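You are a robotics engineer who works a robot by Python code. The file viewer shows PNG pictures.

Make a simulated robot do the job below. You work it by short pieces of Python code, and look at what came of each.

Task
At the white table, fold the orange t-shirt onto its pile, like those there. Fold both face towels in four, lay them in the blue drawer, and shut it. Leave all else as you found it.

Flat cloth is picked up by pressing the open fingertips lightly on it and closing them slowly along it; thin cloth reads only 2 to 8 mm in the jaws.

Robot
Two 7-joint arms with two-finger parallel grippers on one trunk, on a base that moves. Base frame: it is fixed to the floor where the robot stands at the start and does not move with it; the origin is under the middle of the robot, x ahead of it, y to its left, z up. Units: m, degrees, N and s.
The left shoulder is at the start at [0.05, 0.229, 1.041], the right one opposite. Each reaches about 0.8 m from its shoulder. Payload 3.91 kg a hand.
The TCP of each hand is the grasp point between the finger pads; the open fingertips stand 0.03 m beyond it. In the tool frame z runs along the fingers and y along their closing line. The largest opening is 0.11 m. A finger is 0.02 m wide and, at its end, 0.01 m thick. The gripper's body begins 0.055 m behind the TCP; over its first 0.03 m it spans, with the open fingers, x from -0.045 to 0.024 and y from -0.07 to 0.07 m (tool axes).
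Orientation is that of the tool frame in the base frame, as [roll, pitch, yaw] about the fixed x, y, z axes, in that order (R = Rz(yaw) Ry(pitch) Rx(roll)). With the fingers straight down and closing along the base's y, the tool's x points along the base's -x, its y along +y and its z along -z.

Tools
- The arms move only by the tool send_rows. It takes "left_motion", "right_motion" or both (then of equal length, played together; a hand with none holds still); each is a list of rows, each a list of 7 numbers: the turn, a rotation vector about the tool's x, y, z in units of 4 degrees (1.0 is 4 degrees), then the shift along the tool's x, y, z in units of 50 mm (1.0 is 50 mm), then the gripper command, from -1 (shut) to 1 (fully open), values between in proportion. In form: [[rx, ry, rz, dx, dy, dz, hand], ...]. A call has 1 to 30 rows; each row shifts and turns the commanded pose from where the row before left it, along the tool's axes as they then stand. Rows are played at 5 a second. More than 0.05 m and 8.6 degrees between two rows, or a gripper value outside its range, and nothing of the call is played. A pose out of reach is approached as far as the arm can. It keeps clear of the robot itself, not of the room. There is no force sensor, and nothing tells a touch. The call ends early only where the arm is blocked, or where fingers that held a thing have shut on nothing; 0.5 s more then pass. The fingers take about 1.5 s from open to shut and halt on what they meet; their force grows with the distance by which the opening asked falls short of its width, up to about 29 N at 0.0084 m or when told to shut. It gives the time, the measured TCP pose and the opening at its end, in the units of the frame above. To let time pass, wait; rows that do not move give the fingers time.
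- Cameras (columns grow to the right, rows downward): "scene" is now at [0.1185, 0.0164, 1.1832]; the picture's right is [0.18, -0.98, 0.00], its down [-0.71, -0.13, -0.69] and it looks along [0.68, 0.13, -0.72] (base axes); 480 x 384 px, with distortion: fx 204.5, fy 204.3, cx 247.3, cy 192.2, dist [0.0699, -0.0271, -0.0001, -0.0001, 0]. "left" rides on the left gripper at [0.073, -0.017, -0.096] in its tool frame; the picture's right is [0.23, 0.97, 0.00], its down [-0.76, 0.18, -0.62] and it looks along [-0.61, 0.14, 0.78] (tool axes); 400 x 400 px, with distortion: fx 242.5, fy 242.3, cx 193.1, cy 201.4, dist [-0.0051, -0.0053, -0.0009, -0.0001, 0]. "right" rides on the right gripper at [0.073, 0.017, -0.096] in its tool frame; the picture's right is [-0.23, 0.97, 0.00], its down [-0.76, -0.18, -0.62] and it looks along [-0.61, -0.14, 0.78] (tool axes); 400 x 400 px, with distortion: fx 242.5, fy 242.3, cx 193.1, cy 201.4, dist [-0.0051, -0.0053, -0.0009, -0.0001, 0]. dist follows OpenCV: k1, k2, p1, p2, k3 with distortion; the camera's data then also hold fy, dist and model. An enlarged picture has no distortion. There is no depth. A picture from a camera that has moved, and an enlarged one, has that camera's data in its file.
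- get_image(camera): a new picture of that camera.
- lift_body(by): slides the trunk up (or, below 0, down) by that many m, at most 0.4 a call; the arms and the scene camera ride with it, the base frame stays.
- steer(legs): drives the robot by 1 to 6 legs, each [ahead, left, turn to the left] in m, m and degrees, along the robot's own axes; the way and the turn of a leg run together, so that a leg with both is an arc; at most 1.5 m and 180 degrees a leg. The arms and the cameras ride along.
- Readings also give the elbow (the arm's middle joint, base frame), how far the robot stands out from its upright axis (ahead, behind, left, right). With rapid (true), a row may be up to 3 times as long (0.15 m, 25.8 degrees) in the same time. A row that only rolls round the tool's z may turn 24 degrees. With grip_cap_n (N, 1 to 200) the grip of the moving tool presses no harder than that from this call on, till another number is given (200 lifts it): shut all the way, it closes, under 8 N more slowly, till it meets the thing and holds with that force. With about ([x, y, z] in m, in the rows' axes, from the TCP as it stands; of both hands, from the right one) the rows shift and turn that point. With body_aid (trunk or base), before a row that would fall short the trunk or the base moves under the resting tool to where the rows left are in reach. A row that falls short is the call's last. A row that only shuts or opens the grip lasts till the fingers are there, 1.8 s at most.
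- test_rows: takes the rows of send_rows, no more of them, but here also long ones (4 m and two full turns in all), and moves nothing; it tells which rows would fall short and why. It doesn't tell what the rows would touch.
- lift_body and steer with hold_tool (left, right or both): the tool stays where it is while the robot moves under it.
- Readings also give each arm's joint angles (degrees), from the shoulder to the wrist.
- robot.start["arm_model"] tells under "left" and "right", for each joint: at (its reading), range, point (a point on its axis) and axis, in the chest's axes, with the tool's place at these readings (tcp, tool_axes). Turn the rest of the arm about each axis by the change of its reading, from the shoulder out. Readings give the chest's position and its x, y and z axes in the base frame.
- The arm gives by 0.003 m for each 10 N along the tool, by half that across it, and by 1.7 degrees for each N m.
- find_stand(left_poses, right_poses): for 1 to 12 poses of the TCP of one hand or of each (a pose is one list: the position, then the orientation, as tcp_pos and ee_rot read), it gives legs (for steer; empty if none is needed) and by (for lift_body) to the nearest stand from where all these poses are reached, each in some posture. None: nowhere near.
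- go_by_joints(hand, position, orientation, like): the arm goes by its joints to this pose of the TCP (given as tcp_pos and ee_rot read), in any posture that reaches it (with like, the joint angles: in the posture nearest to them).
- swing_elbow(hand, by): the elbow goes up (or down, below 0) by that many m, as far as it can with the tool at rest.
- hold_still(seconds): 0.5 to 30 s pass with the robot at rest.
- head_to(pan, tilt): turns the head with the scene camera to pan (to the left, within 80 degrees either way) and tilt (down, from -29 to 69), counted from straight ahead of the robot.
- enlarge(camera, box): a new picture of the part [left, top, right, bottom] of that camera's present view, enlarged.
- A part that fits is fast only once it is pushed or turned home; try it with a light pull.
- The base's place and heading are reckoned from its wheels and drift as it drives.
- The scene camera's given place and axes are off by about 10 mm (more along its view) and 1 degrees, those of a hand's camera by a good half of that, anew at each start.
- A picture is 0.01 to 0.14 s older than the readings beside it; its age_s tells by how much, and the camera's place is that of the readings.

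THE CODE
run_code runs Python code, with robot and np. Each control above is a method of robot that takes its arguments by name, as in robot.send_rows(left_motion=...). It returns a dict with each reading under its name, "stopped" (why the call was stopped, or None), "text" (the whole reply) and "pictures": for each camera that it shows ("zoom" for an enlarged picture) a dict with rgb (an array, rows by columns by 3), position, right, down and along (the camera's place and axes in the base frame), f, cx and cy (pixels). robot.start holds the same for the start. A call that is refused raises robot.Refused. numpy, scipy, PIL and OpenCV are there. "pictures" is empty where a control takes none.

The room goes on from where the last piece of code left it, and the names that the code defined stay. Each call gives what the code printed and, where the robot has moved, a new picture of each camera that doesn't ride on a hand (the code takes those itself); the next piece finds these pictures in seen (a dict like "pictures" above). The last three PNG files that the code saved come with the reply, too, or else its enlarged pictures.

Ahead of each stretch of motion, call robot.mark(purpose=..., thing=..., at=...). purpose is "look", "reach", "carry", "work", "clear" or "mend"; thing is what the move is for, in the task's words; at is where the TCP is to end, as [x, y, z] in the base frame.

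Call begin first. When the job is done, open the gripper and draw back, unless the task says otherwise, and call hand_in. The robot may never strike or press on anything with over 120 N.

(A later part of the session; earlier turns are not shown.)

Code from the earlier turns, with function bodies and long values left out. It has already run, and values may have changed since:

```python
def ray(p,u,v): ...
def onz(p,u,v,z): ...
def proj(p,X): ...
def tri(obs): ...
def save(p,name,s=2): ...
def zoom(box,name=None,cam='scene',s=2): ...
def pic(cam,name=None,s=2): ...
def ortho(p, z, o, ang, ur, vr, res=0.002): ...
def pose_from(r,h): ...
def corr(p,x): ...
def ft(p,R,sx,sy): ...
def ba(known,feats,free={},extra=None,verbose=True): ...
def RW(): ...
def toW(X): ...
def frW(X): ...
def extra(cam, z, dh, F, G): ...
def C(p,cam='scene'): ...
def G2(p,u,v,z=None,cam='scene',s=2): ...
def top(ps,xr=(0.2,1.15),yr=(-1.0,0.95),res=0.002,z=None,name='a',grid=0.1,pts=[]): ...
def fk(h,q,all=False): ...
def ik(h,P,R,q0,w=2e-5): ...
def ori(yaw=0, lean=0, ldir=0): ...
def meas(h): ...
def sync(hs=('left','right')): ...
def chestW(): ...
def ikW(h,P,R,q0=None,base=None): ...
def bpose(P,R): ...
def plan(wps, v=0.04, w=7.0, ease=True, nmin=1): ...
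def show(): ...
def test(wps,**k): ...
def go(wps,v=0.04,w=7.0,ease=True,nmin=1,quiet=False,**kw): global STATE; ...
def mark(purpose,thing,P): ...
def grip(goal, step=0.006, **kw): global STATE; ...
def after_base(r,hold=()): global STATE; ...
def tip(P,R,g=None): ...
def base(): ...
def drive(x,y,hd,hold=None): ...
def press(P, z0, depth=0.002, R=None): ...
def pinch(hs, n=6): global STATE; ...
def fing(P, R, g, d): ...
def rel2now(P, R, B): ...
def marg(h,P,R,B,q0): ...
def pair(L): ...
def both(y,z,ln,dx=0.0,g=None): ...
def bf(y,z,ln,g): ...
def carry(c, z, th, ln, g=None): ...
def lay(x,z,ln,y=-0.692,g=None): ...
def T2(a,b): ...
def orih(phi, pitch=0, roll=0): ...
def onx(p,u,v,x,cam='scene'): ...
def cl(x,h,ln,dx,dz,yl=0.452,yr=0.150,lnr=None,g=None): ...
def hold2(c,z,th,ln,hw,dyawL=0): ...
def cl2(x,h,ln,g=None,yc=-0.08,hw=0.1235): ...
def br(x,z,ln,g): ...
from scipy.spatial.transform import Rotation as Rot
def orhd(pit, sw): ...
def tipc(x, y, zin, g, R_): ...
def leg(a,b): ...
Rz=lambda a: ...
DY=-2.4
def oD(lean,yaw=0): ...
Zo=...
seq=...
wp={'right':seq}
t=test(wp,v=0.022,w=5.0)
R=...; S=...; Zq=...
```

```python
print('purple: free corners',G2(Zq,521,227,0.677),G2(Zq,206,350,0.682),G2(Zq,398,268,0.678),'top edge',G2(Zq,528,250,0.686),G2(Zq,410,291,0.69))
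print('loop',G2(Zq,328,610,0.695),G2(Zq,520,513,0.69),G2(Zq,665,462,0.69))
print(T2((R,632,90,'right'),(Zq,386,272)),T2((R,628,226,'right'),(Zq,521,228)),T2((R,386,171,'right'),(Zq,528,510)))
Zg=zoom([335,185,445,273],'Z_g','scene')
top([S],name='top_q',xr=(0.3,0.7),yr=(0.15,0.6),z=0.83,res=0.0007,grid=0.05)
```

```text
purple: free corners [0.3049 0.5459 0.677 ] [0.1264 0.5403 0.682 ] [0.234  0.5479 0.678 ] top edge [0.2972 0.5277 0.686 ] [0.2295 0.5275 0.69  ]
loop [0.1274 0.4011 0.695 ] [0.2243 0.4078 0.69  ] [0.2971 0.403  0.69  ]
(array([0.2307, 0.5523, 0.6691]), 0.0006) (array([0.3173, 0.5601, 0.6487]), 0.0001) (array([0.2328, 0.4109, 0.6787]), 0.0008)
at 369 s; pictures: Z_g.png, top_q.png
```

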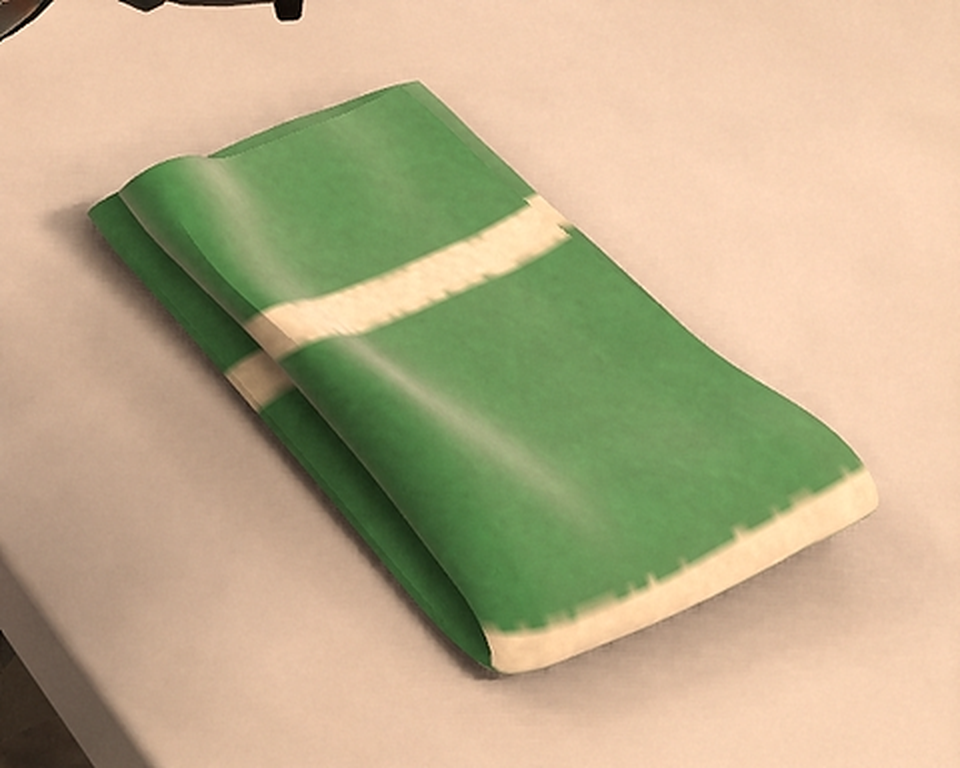

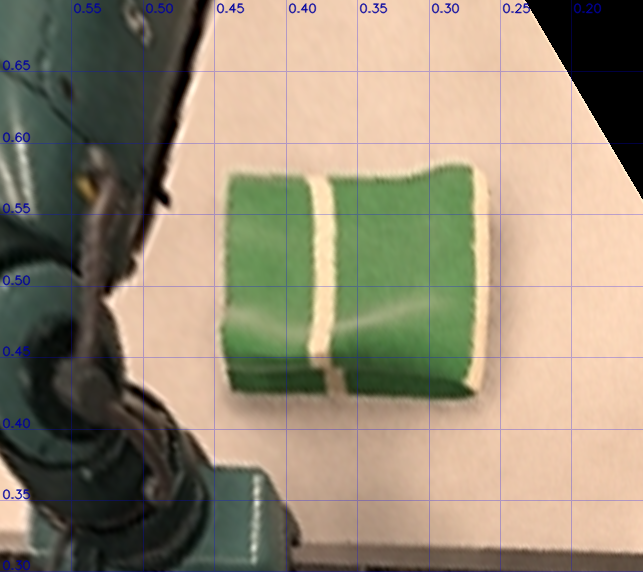

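```python
def oX(lean,yaw=0): return ori(DY-90+yaw,lean,DY+yaw)
b=base(); B=[b[0],b[1],1.161,b[2]]
for P,l in (([0.24,0.63,0.92],15),([0.30,0.63,0.85],22),([0.22,0.633,0.76],15),([0.185,0.635,0.686],-2)):
    w_=tip(P,oX(l),0.0); print(P,marg('right',w_[0],w_[1],B,[80,10,-110,70,-100,55,50]))
seq=[tip([0.33,0.36,0.905],oD(1),0.052),tip([0.44,0.305,0.915],oD(3),0.052),tip([0.497,0.281,0.895],oD(6),0.052),tip([0.503,0.279,0.872],oD(8),0.052)]
wp={'right':seq}
t=test(wp,v=0.035,w=5.0); print(t[:300])
if 'every row' in t:
    mark('reach','green face towel',[0.503,0.275,0.852])
    go(wp,0.035,5.0)
    S=pic('scene','S_r'); R=pic('right','R_r')
```

```text
[0.24, 0.63, 0.92] (26, array([  96.,    3., -107.,   57.,  -89.,   87.,   33.]))
[0.3, 0.63, 0.85] (26, array([  89.,    3., -114.,   52.,  -95.,   81.,   31.]))
[0.22, 0.633, 0.76] (16, array([  77.,   -7., -112.,   38.,  -96.,   74.,   30.]))
[0.185, 0.635, 0.686] (6, array([  64.,  -17., -101.,    9.,  -89.,   65.,    6.]))
11 rows: every row is in reach
every row is in reach
left at [0.0254 0.5479 0.7361] err [ 1. -0.  0.] rot err 0.3 gap 0.0119 q [25.2, 45.7, -78.3, 87.3, -139.9, -25.7, -90.6] elb [-0.3829  0.434   0.9531]
right at [0.5028 0.2741 0.9014] err [-0.  -0.7 -0.3] rot err 0.4 gap 0.0522 q [101.6, 94.0, -114.5, 114.9, -96.3, 70.9, -89.3] elb [ 0.4749 -0.0451  1.1509]
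t 371.3 chest [-0.0401  0.1227  1.1596] stopped None
at 371 s; pictures: scene, S_r.png, R_r.png
```

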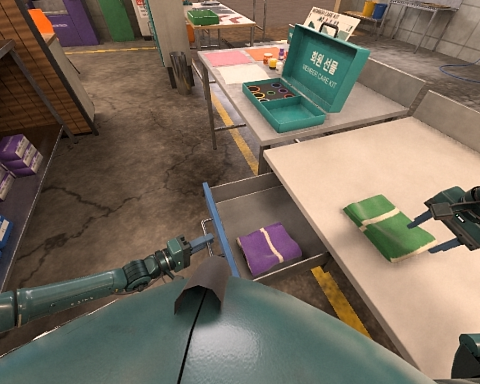

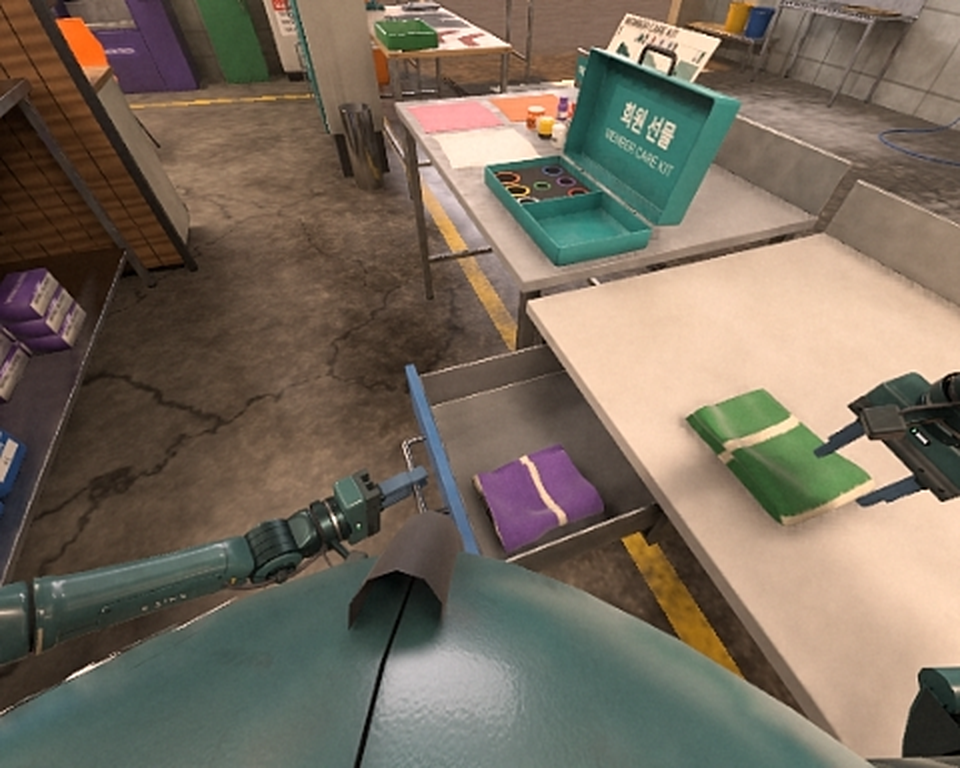

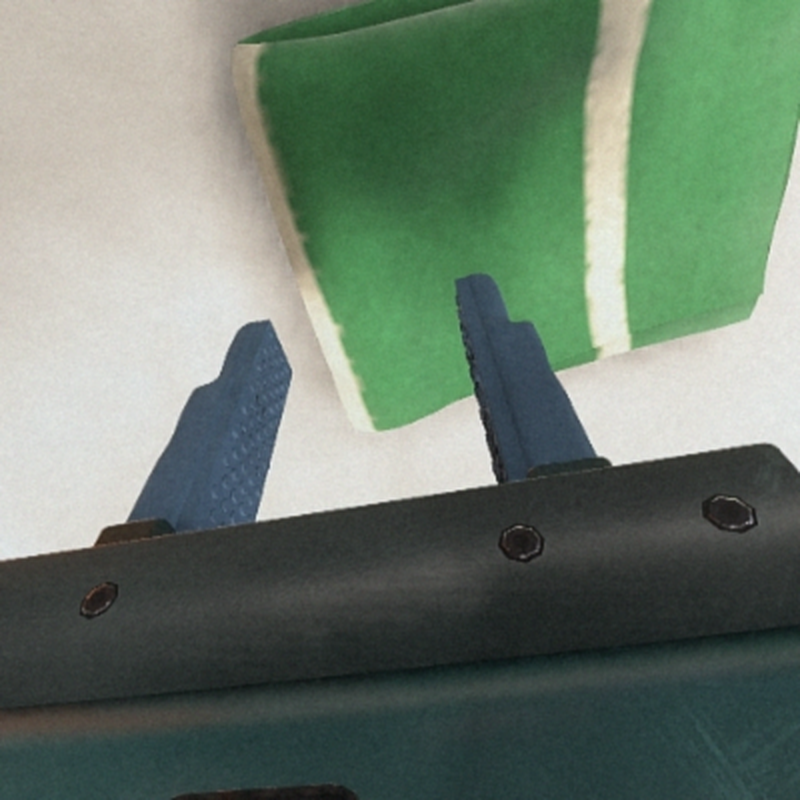

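```python
print(T2((R,240,44,'right'),(Zg,490,640)),T2((R,368,431,'right'),(Zg,866,470)),T2((R,615,357,'right'),(Zg,556,210)),T2((R,749,318,'right'),(Zg,418,81)))
for uv in [(234,60),(262,180),(300,290),(355,420)]:
    print([G2(R,*uv,z,'right')[:2] for z in (0.826,0.832)])
for zc in (1.161,1.09):
  for tl in (0,8):
    for P,l in (([0.24,0.63,0.92],15),([0.30,0.63,0.85],22),([0.22,0.633,0.76],15),([0.185,0.635,0.686],-2)):
        Rt=Rot.from_euler('x',tl,degrees=True).as_matrix()@oX(l)
        w_=tip(P,Rt,0.0); print(zc,tl,P,Rt[:,2].round(2),marg('right',w_[0],w_[1],[B[0],B[1],zc,B[3]],[80,10,-110,70,-100,55,50]))
```

```text
(array([0.4303, 0.2699, 0.8317]), 0.0021) (array([0.5542, 0.2646, 0.8539]), 0.0001) (array([0.5744, 0.3749, 0.8306]), 0.0012) (array([0.579 , 0.4377, 0.8273]), 0.0019)
[array([0.4335, 0.2641]), array([0.4336, 0.2648])]
[array([0.4648, 0.2587]), array([0.4638, 0.2596])]
[array([0.5034, 0.2565]), array([0.5011, 0.2575])]
[array([0.5689, 0.257 ]), array([0.5642, 0.258 ])]
1.161 0 [0.24, 0.63, 0.92] [ 0.26 -0.01 -0.97] (26, array([  96.,    3., -107.,   57.,  -89.,   87.,   33.]))
1.161 0 [0.3, 0.63, 0.85] [ 0.37 -0.02 -0.93] (26, array([  89.,    3., -114.,   52.,  -95.,   81.,   31.]))
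1.161 0 [0.22, 0.633, 0.76] [ 0.26 -0.01 -0.97] (16, array([  77.,   -7., -112.,   38.,  -96.,   74.,   30.]))
1.161 0 [0.185, 0.635, 0.686] [-0.03  0.   -1.  ] (6, array([  64.,  -17., -101.,    9.,  -89.,   65.,    6.]))
1.161 8 [0.24, 0.63, 0.92] [ 0.26  0.12 -0.96] (31, array([  98.,    8., -109.,   69.,  -93.,   80.,   42.]))
1.161 8 [0.3, 0.63, 0.85] [ 0.37  0.11 -0.92] (31, array([  92.,    8., -116.,   64., -100.,   75.,   41.]))
1.161 8 [0.22, 0.633, 0.76] [ 0.26  0.12 -0.96] (22, array([  80.,   -1., -115.,   54., -101.,   67.,   43.]))
1.161 8 [0.185, 0.635, 0.686] [-0.03  0.14 -0.99] (22, array([  68.,   -1., -107.,   41.,  -94.,   55.,   26.]))
1.09 0 [0.24, 0.63, 0.92] [ 0.26 -0.01 -0.97] (22, array([ 102.,    3., -104.,   57.,  -86.,   93.,   31.]))
1.09 0 [0.3, 0.63, 0.85] [ 0.37 -0.02 -0.93] (28, array([  96.,    5., -111.,   56.,  -92.,   87.,   30.]))
1.09 0 [0.22, 0.633, 0.76] [ 0.26 -0.01 -0.97] (20, array([  86.,   -3., -110.,   50.,  -93.,   80.,   34.]))
1.09 0 [0.185, 0.635, 0.686] [-0.03  0.   -1.  ] (21, array([  75.,   -2., -104.,   40.,  -88.,   70.,   23.]))
1.09 8 [0.24, 0.63, 0.92] [ 0.26  0.12 -0.96] (29, array([ 104.,    9., -105.,   69.,  -89.,   86.,   39.]))
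1.09 8 [0.3, 0.63, 0.85] [ 0.37  0.11 -0.92] (33, array([  99.,   10., -113.,   68.,  -96.,   81.,   39.]))
1.09 8 [0.22, 0.633, 0.76] [ 0.26  0.12 -0.96] (26, array([  89.,    3., -113.,   63.,  -98.,   73.,   44.]))
1.09 8 [0.185, 0.635, 0.686] [-0.03  0.14 -0.99] (28, array([  77.,    5., -107.,   56.,  -93.,   60.,   34.]))
at 371 s; pictures: none, as the robot has not moved
```

```python
tilt=lambda R_,a: R_@Rot.from_euler('y',a,degrees=True).as_matrix()   # fingers swing toward tool +x
Rg=tilt(oD(8),5); print(Rg[:,2])
go({'right':[tipc(0.503,0.2755,0.850,0.052,tilt(oD(8),3)),tipc(0.503,0.2755,0.833,0.052,Rg)]},0.016,5.0)
zin=0.8275
go({'right':[tipc(0.503,0.2755,zin,0.052,Rg)]},0.004,5.0)
R=pic('right','R_s')
```

```text
[-0.0813  0.1422 -0.9865]
left at [0.0254 0.5479 0.7361] err [ 1. -0.  0.] rot err 0.3 gap 0.0119 q [25.2, 45.7, -78.3, 87.3, -139.9, -25.7, -90.6] elb [-0.3829  0.434   0.9531]
right at [0.5052 0.2708 0.8587] err [-0.2 -0.5 -0.3] rot err 0.3 gap 0.0522 q [96.6, 91.8, -117.9, 109.2, -91.8, 62.2, -94.7] elb [ 0.4788 -0.0345  1.1509]
t 372.8 chest [-0.0402  0.1226  1.1596] stopped None
left at [0.0254 0.5479 0.7361] err [ 1. -0.  0.] rot err 0.3 gap 0.0115 q [25.2, 45.7, -78.3, 87.3, -139.9, -25.7, -90.6] elb [-0.3829  0.434   0.9531]
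right at [0.5052 0.2709 0.8549] err [-0.3 -0.4  1.4] rot err 0.4 gap 0.0522 q [96.1, 91.6, -118.2, 109.0, -92.0, 61.3, -94.7] elb [ 0.4797 -0.0342  1.1511]
t 373.5 chest [-0.0403  0.1225  1.1596] stopped None
at 374 s; pictures: scene, R_s.png
```

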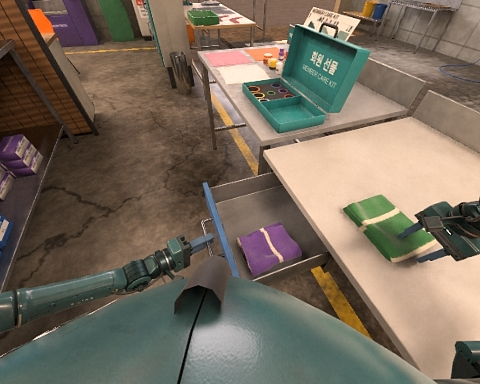

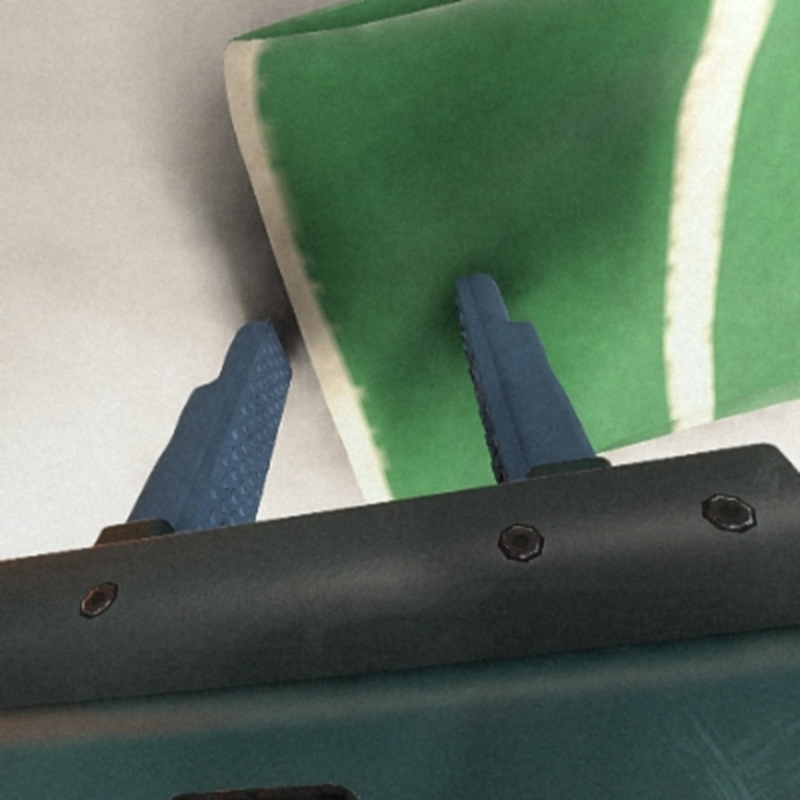

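```python
wp={'right':[tipc(0.503,0.2755,zin+dz,g,Rg) for g,dz in [(0.045,0),(0.038,0),(0.031,0.0002),(0.024,0.0005),(0.017,0.001),(0.009,0.001),(0.0,0.001)]]}
go(wp,0.02,5.0,ease=False,nmin=7)
R=pic('right','R_t'); Zt=zoom([335,175,465,279],'Z_t','scene')
```

```text
left at [0.0254 0.5479 0.7361] err [ 1. -0.  0.] rot err 0.3 gap 0.0115 q [25.2, 45.7, -78.3, 87.3, -139.9, -25.7, -90.6] elb [-0.3828  0.4332  0.9529]
right at [0.5054 0.2709 0.8597] err [-0.1 -0.4  1.6] rot err 0.3 gap 0.0101 q [96.3, 91.9, -117.4, 109.0, -91.2, 62.2, -95.2] elb [ 0.479  -0.0354  1.1509]
t 376.2 chest [-0.0404  0.1226  1.1596] stopped None
at 376 s; pictures: scene, R_t.png, Z_t.png
```

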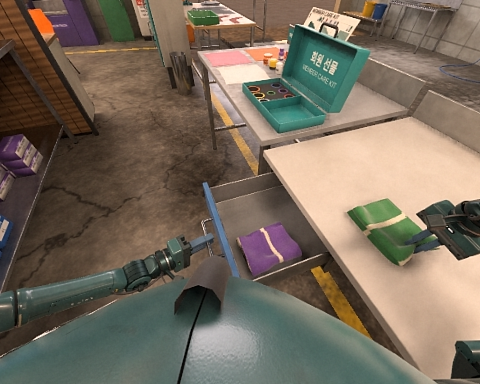

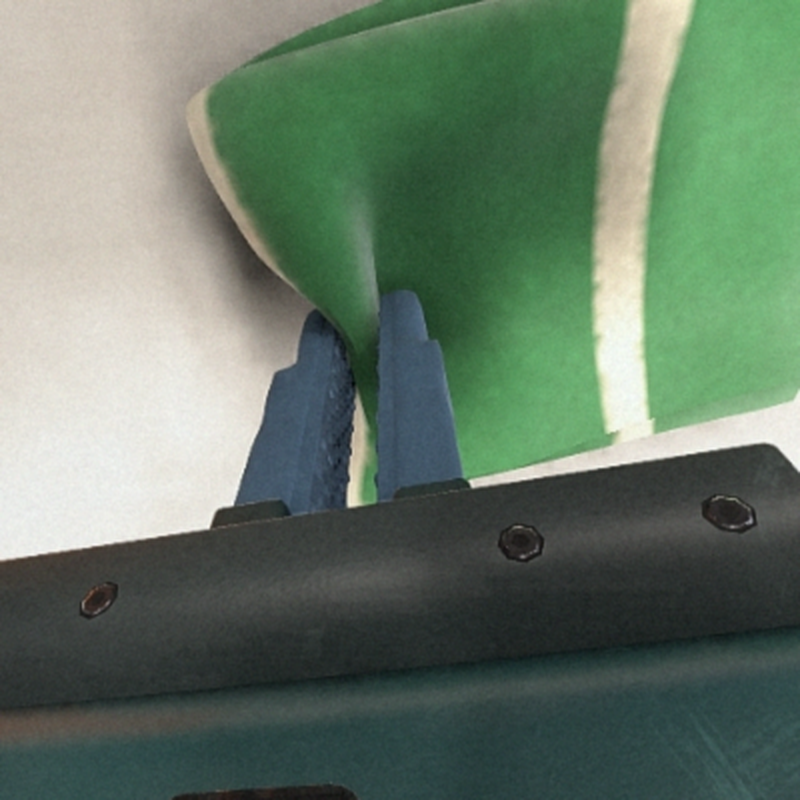

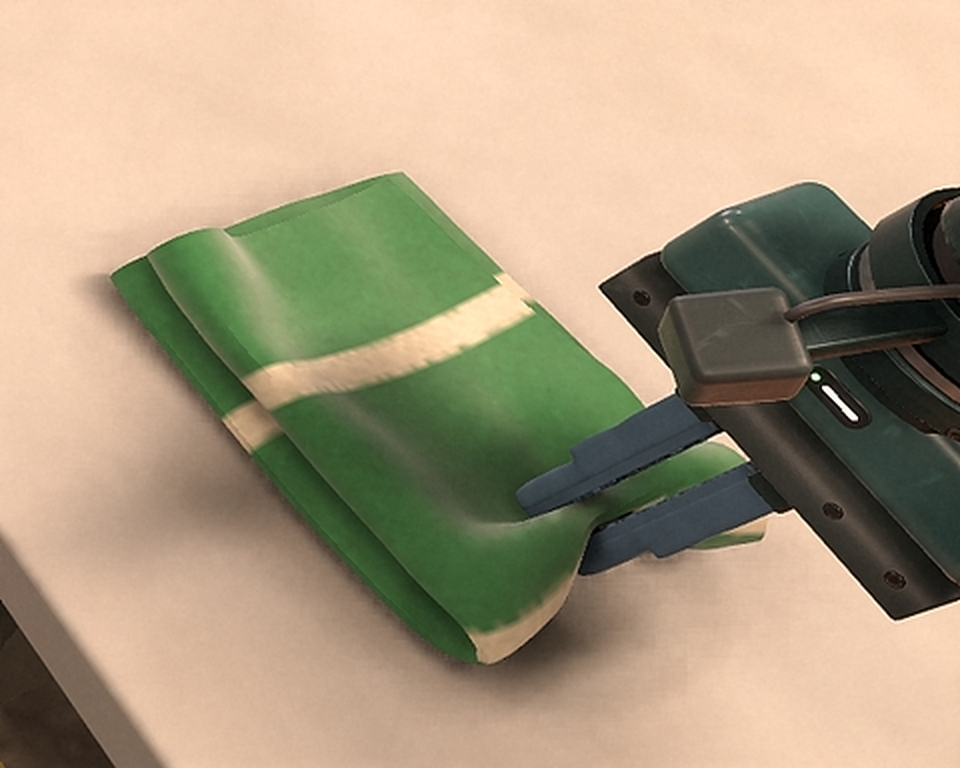

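```python
def oG(yaw,lean,tl): return tilt(ori(DY+yaw,lean,90+DY+yaw),tl)
seq=[tip([0.503,0.283,0.865],oG(0,7,5),0.0),tip([0.497,0.305,0.93],oG(-3,5,5),0.0),tip([0.475,0.345,0.995],oG(-14,4,5),0.0),tip([0.41,0.43,1.03],oG(-36,5,5),0.0),tip([0.31,0.53,1.025],oG(-60,8,6),0.0),tip([0.245,0.595,0.985],oG(-80,12,7),0.0),tip([0.245,0.622,0.925],oG(-90,16,7),0.0)]
wp={'right':seq}
t=test(wp,v=0.03,w=6.0); print(t[:300])
if 'every row' in t:
    mark('carry','green face towel',[0.185,0.632,0.716])
    go(wp,0.03,6.0)
    S=pic('scene','S_u'); R=pic('right','R_u'); Zu=zoom([205,125,335,255],'Z_u','scene')
```

```text
22 rows: every row is in reach
every row is in reach
left at [0.0254 0.548  0.7361] err [ 1.1 -0.   0. ] rot err 0.3 gap 0.0119 q [25.2, 45.7, -78.3, 87.3, -139.9, -25.6, -90.7] elb [-0.3828  0.4332  0.9529]
right at [0.2361 0.6185 0.9529] err [-0.6 -0.2 -0.7] rot err 0.3 gap 0.0091 q [101.7, 8.1, -114.1, 71.4, -88.5, 77.6, 40.4] elb [0.3337 0.3488 1.215 ]
t 381.0 chest [-0.0401  0.1226  1.16  ] stopped None
at 382 s; pictures: scene, S_u.png, R_u.png, Z_u.png
```

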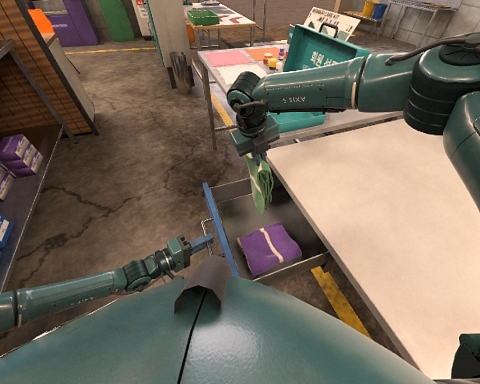

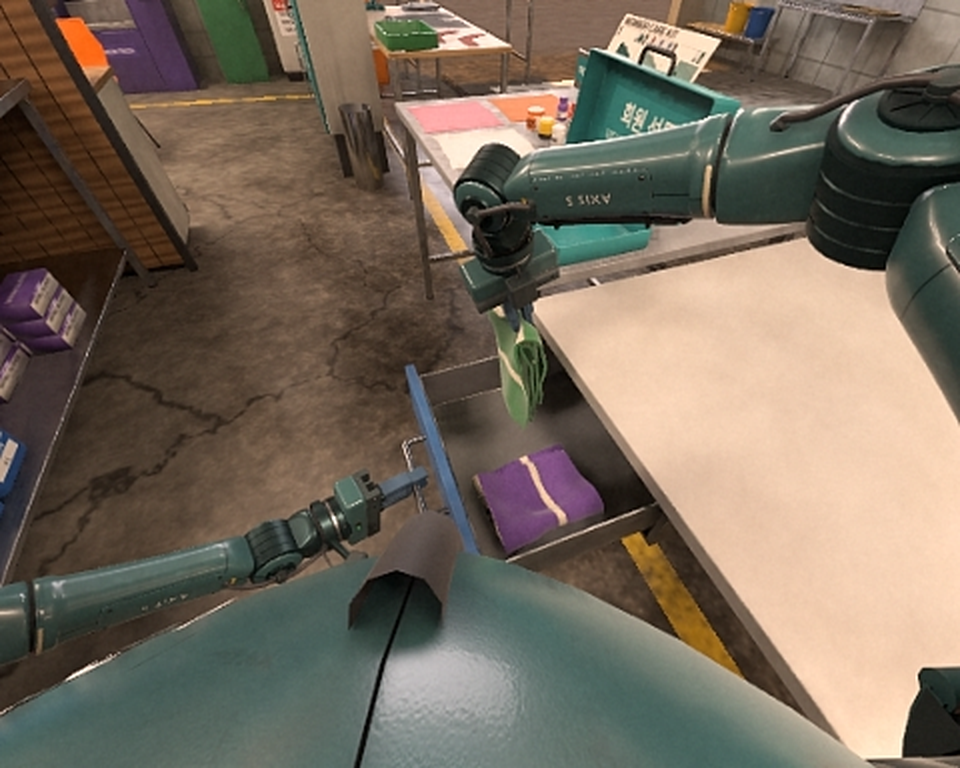

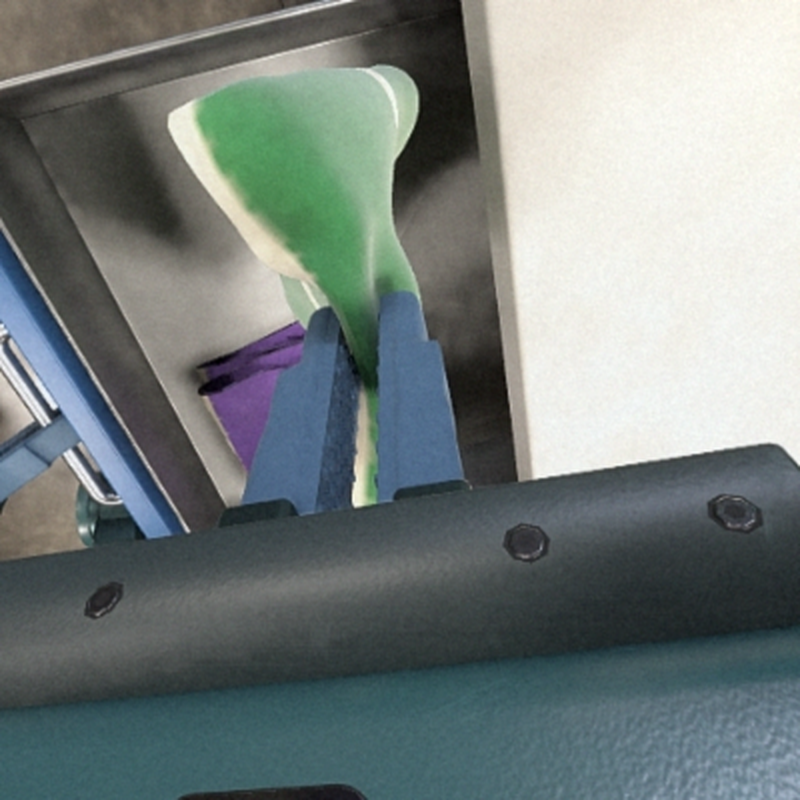

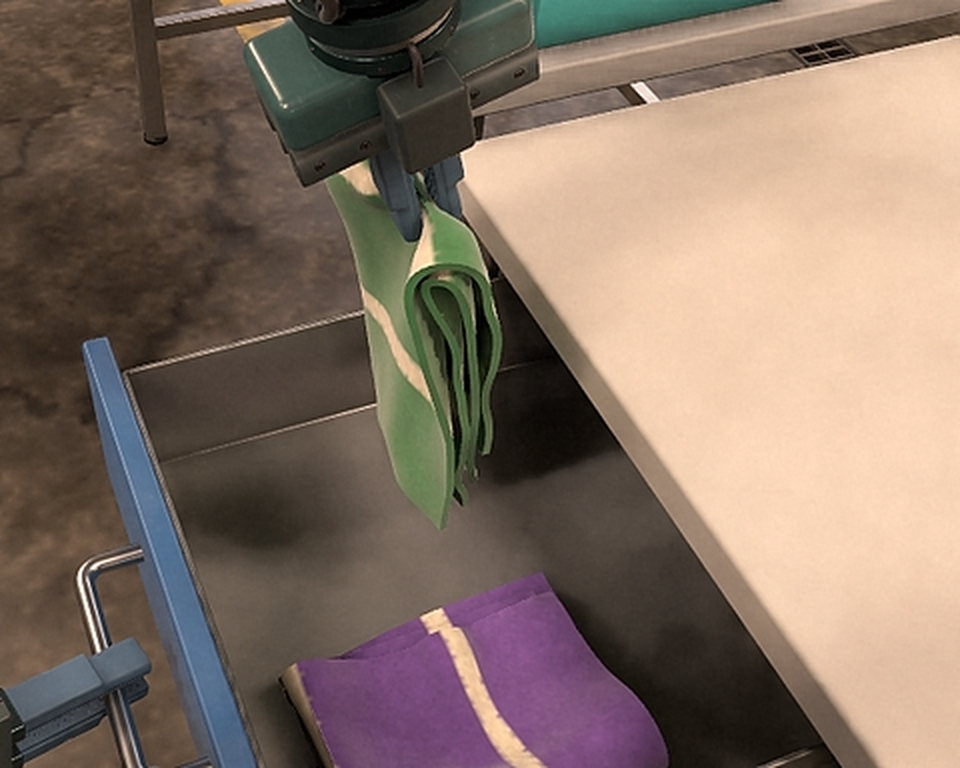

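```python
print(G2(Zu,443,528,0.76))
seq=[tip([0.278,0.628,0.88],oG(-90,19,7),0.0),tip([0.300,0.629,0.845],oG(-90,22,7),0.0),tip([0.292,0.630,0.824],oG(-90,23,7),0.0),tip([0.255,0.631,0.803],oG(-90,22,7),0.0),tip([0.215,0.633,0.768],oG(-90,16,7),0.0)]
seq2=[tip([0.194,0.634,0.732],oG(-90,8,7),0.0),tip([0.186,0.634,0.703],oG(-90,3,7),0.0),tip([0.183,0.634,0.689],oG(-90,1,7),0.0)]
t=test({'right':seq+seq2},v=0.017,w=5.0); print(t[:300])
if 'every row' in t:
    go({'right':seq},0.017,5.0)
    S=pic('scene','S_v'); R=pic('right','R_v'); Zv=zoom([205,145,335,275],'Z_v','scene')
```

```text
[0.2297 0.5511 0.76  ]
19 rows: every row is in reach
every row is in reach
left at [0.0254 0.548  0.7361] err [ 1.1 -0.   0. ] rot err 0.3 gap 0.0119 q [25.2, 45.6, -78.4, 87.1, -139.9, -25.8, -90.6] elb [-0.382   0.4335  0.9531]
right at [0.2061 0.6288 0.7964] err [-0.5 -0.9 -0.2] rot err 0.4 gap 0.0088 q [83.7, -2.8, -120.9, 54.7, -95.7, 66.1, 42.4] elb [0.28   0.3726 1.1159]
t 385.5 chest [-0.0403  0.1226  1.1606] stopped None
at 386 s; pictures: scene, S_v.png, R_v.png, Z_v.png
```

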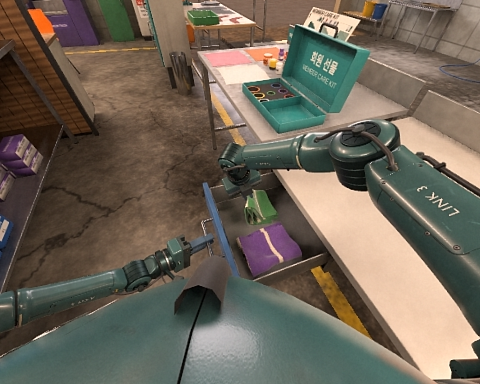

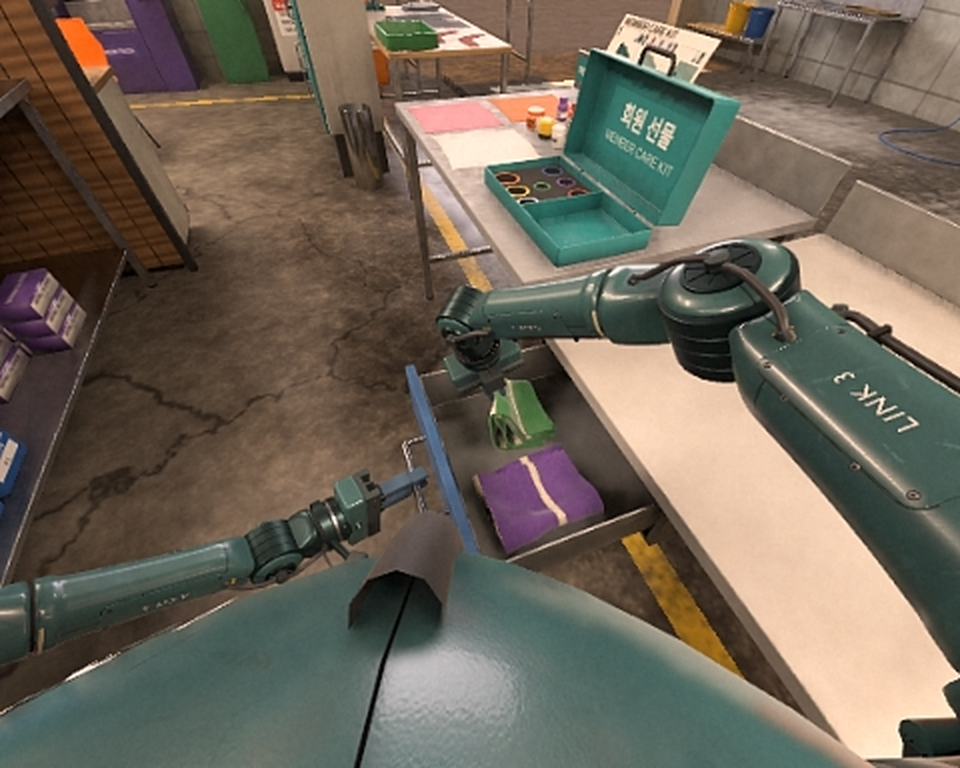

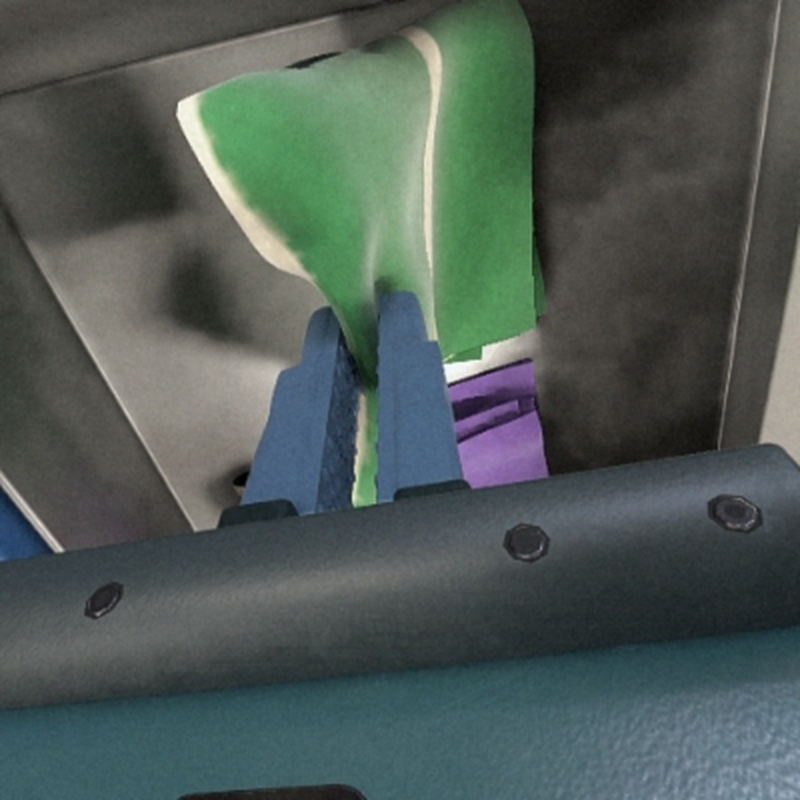

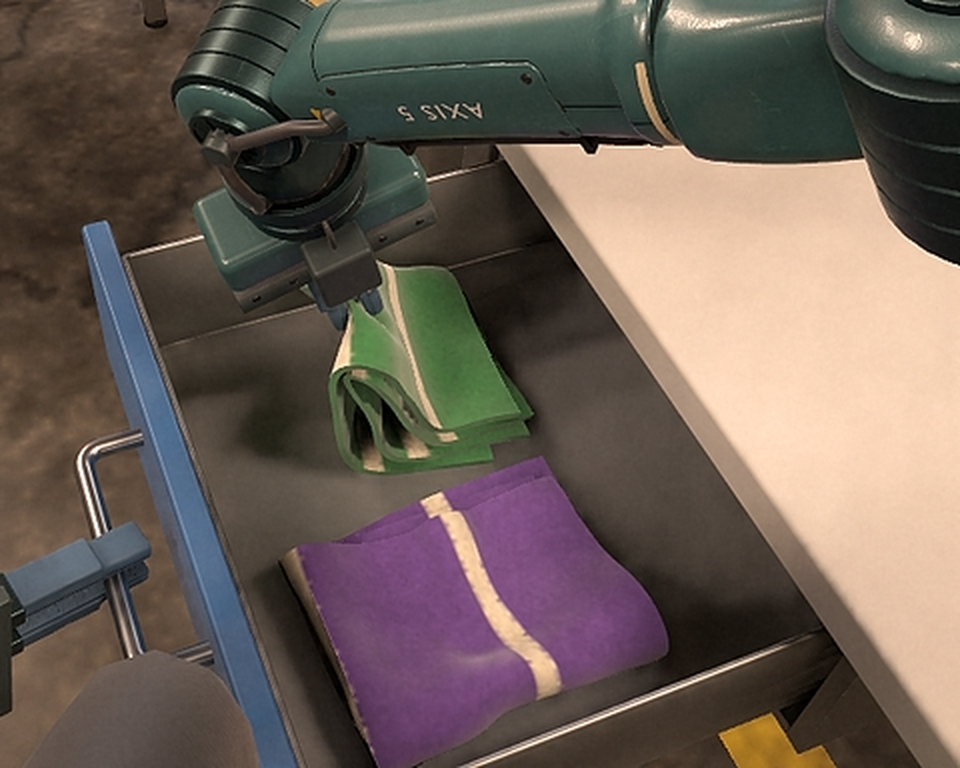

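```python
print(G2(Zv,494,458,0.674),G2(Zv,529,433,0.677),G2(Zv,534,414,0.68),G2(Zv,521,412,0.685),G2(Zv,365,472,0.676))
seq2=[tip([0.186,0.634,0.752],oG(-90,10,8),0.0),tip([0.161,0.635,0.730],oG(-90,3,8),0.0),tip([0.155,0.635,0.714],oG(-90,-2,8),0.0),tip([0.163,0.635,0.703],oG(-90,-5,8),0.0)]
t=test({'right':seq2},v=0.015,w=5.0); print(t[:300])
if 'every row' in t:
    go({'right':seq2},0.015,5.0)
    S=pic('scene','S_w'); R=pic('right','R_w'); Zw=zoom([195,145,325,275],'Z_w','scene')
```

```text
[0.277  0.5593 0.674 ] [0.3051 0.5658 0.677 ] [0.3138 0.5757 0.68  ] [0.3045 0.5774 0.685 ] [0.1977 0.5798 0.676 ]
8 rows: every row is in reach
every row is in reach
left at [0.0254 0.548  0.7361] err [ 1.1 -0.   0. ] rot err 0.3 gap 0.0115 q [25.2, 45.6, -78.4, 87.1, -139.9, -25.8, -90.6] elb [-0.3818  0.4336  0.9539]
right at [0.1651 0.6302 0.7326] err [-0.3 -0.5  0. ] rot err 0.4 gap 0.0088 q [72.2, -0.6, -111.7, 46.6, -88.6, 52.6, 29.8] elb [0.2852 0.3564 1.0593]
t 387.6 chest [-0.0403  0.1226  1.1606] stopped None
at 388 s; pictures: scene, S_w.png, R_w.png, Z_w.png
```

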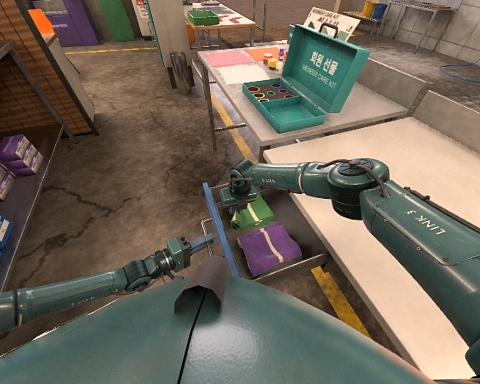

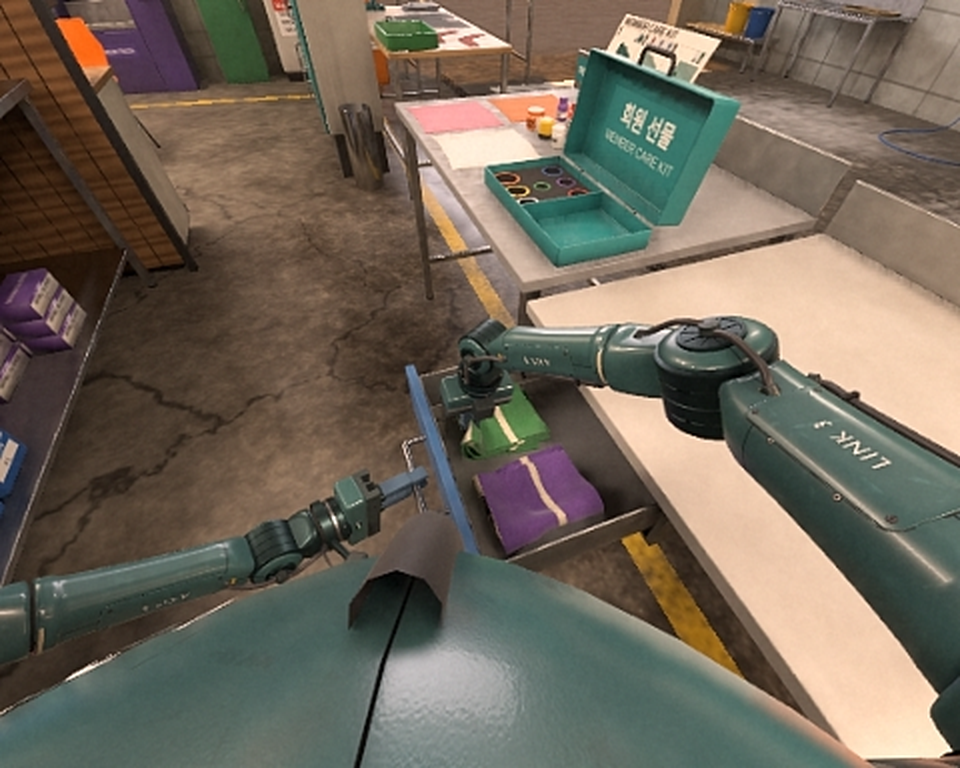

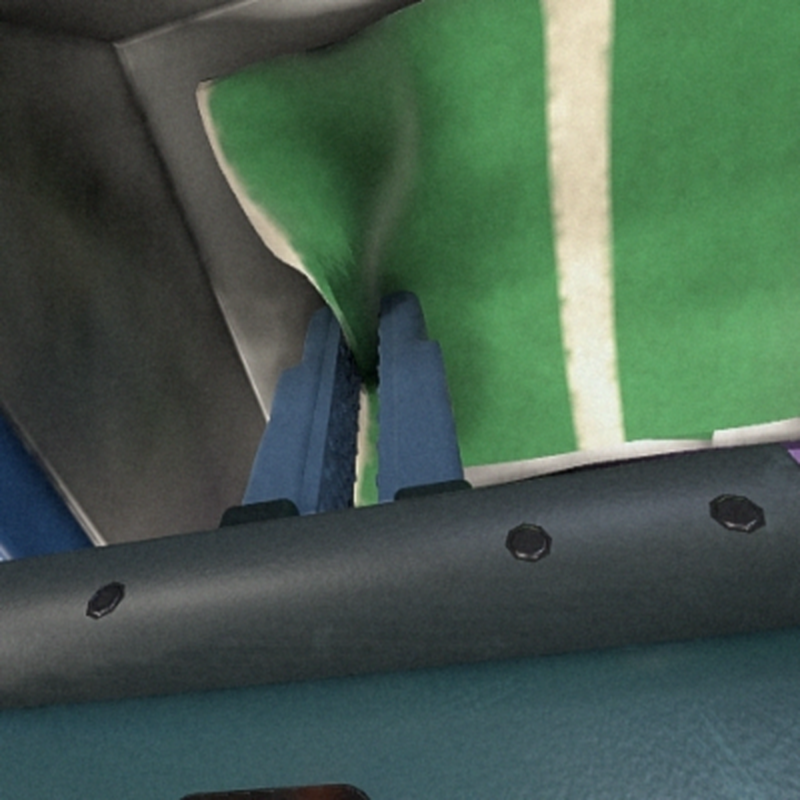

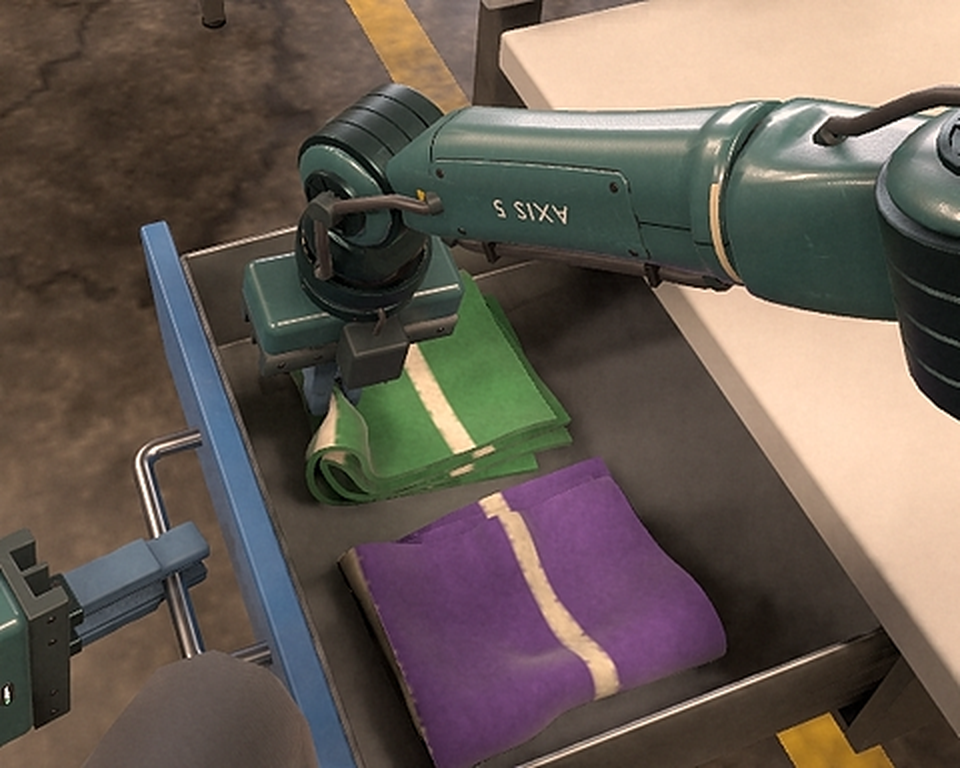

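```python
seq=[tip([0.155,0.635,0.707],oG(-90,-4,8),0.004),tip([0.149,0.635,0.711],oG(-90,-3,8),0.02),tip([0.146,0.635,0.714],oG(-90,-3,8),0.036),tip([0.146,0.635,0.722],oG(-90,-3,8),0.044)]
seqb=[tip([0.150,0.632,0.76],oG(-90,-2,8),0.048),tip([0.165,0.61,0.83],oG(-85,0,8),0.055),tip([0.22,0.53,0.91],oG(-66,0,5),0.065),tip([0.31,0.42,0.96],oG(-38,0,2),0.08),tip([0.36,0.35,0.98],oG(-20,0,0),0.09)]
t=test({'right':seq+seqb},v=0.03,w=6.0); print(t[:300])
if 'every row' in t:
    mark('clear','green face towel',seqb[-1][0])
    go({'right':seq},0.012,5.0,ease=False,nmin=4)
    go({'right':seqb[:2]},0.028,6.0)
    S=pic('scene','S_x'); R=pic('right','R_x'); Zx=zoom([205,170,325,290],'Z_x','scene')
```

```text
20 rows: every row is in reach
every row is in reach
left at [0.0254 0.548  0.7361] err [ 1.1 -0.   0. ] rot err 0.3 gap 0.0115 q [25.2, 45.6, -78.4, 87.1, -140.0, -25.9, -90.6] elb [-0.3818  0.4335  0.9529]
right at [0.1468 0.6301 0.7514] err [-0.6 -0.6 -0.3] rot err 0.2 gap 0.0437 q [74.9, -2.4, -112.9, 49.6, -90.1, 55.3, 35.2] elb [0.2775 0.3637 1.0728]
t 388.8 chest [-0.0403  0.1226  1.1606] stopped None
left at [0.0254 0.548  0.7361] err [ 1.1 -0.   0. ] rot err 0.3 gap 0.0119 q [25.2, 45.6, -78.4, 87.1, -140.0, -25.9, -90.6] elb [-0.3818  0.4335  0.9529]
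right at [0.1656 0.6054 0.8597] err [ 0.4 -0.5 -0. ] rot err 0.2 gap 0.0546 q [89.4, 8.4, -111.0, 73.3, -89.8, 63.5, 40.6] elb [0.3361 0.3532 1.15  ]
t 390.5 chest [-0.0403  0.1227  1.1606] stopped None
at 390 s; pictures: scene, S_x.png, R_x.png, Z_x.png
```

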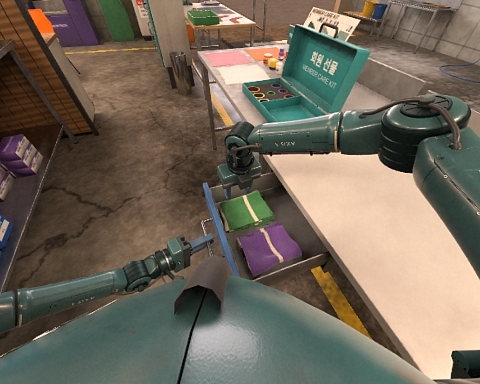

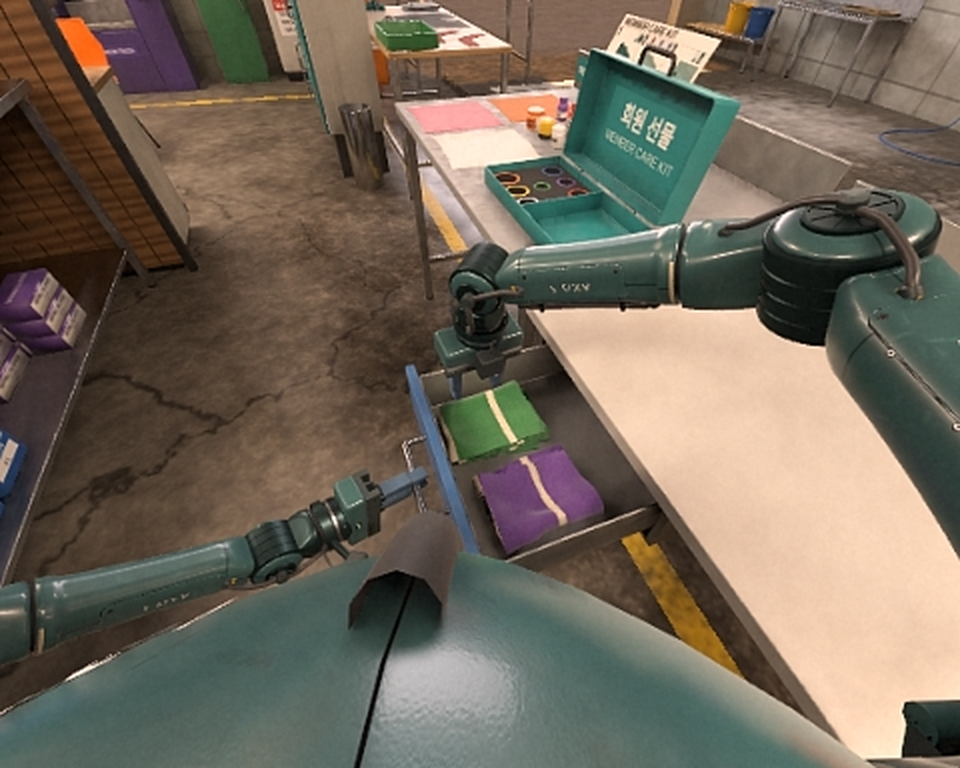

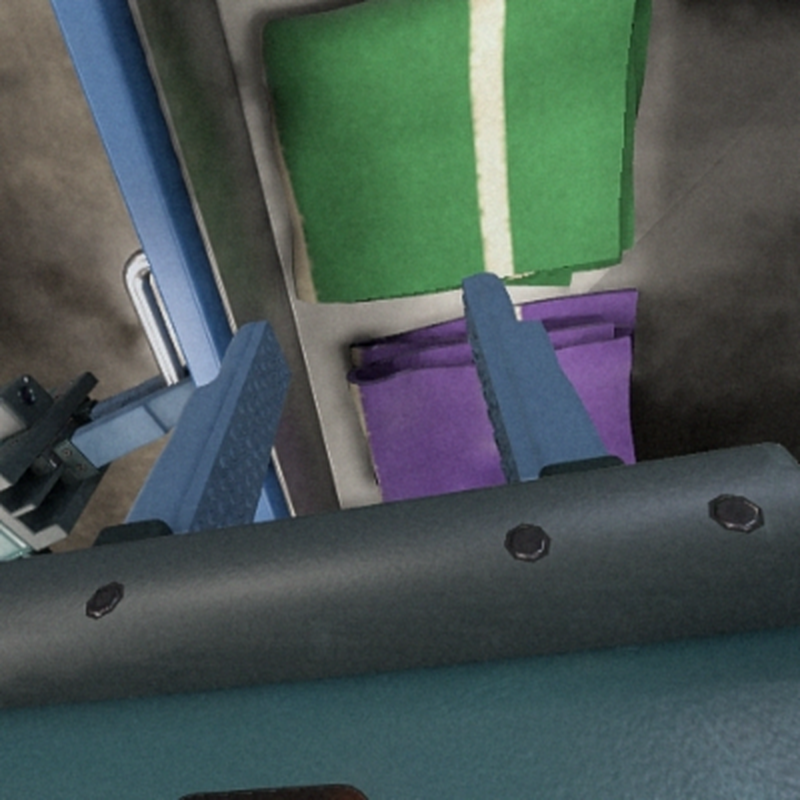

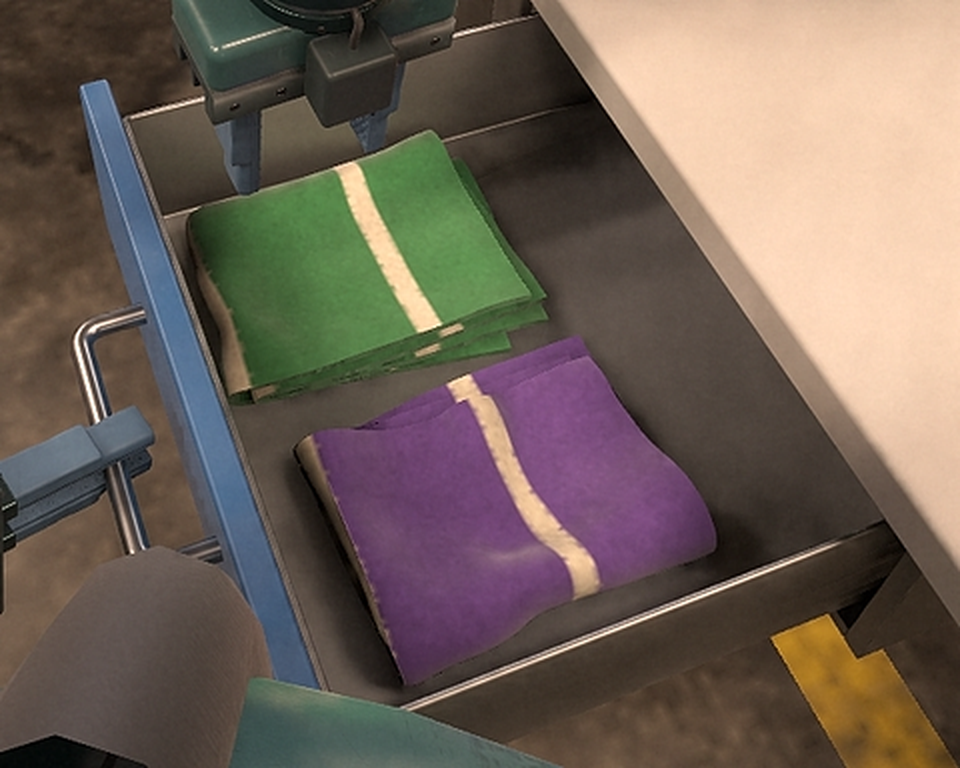

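```python
Zy=zoom([240,200,284,235],'Z_y','scene')
Zr=zoom([220,80,340,200],'Zr_y','right')
```

```text
at 390 s; pictures: Z_y.png, Zr_y.png
```

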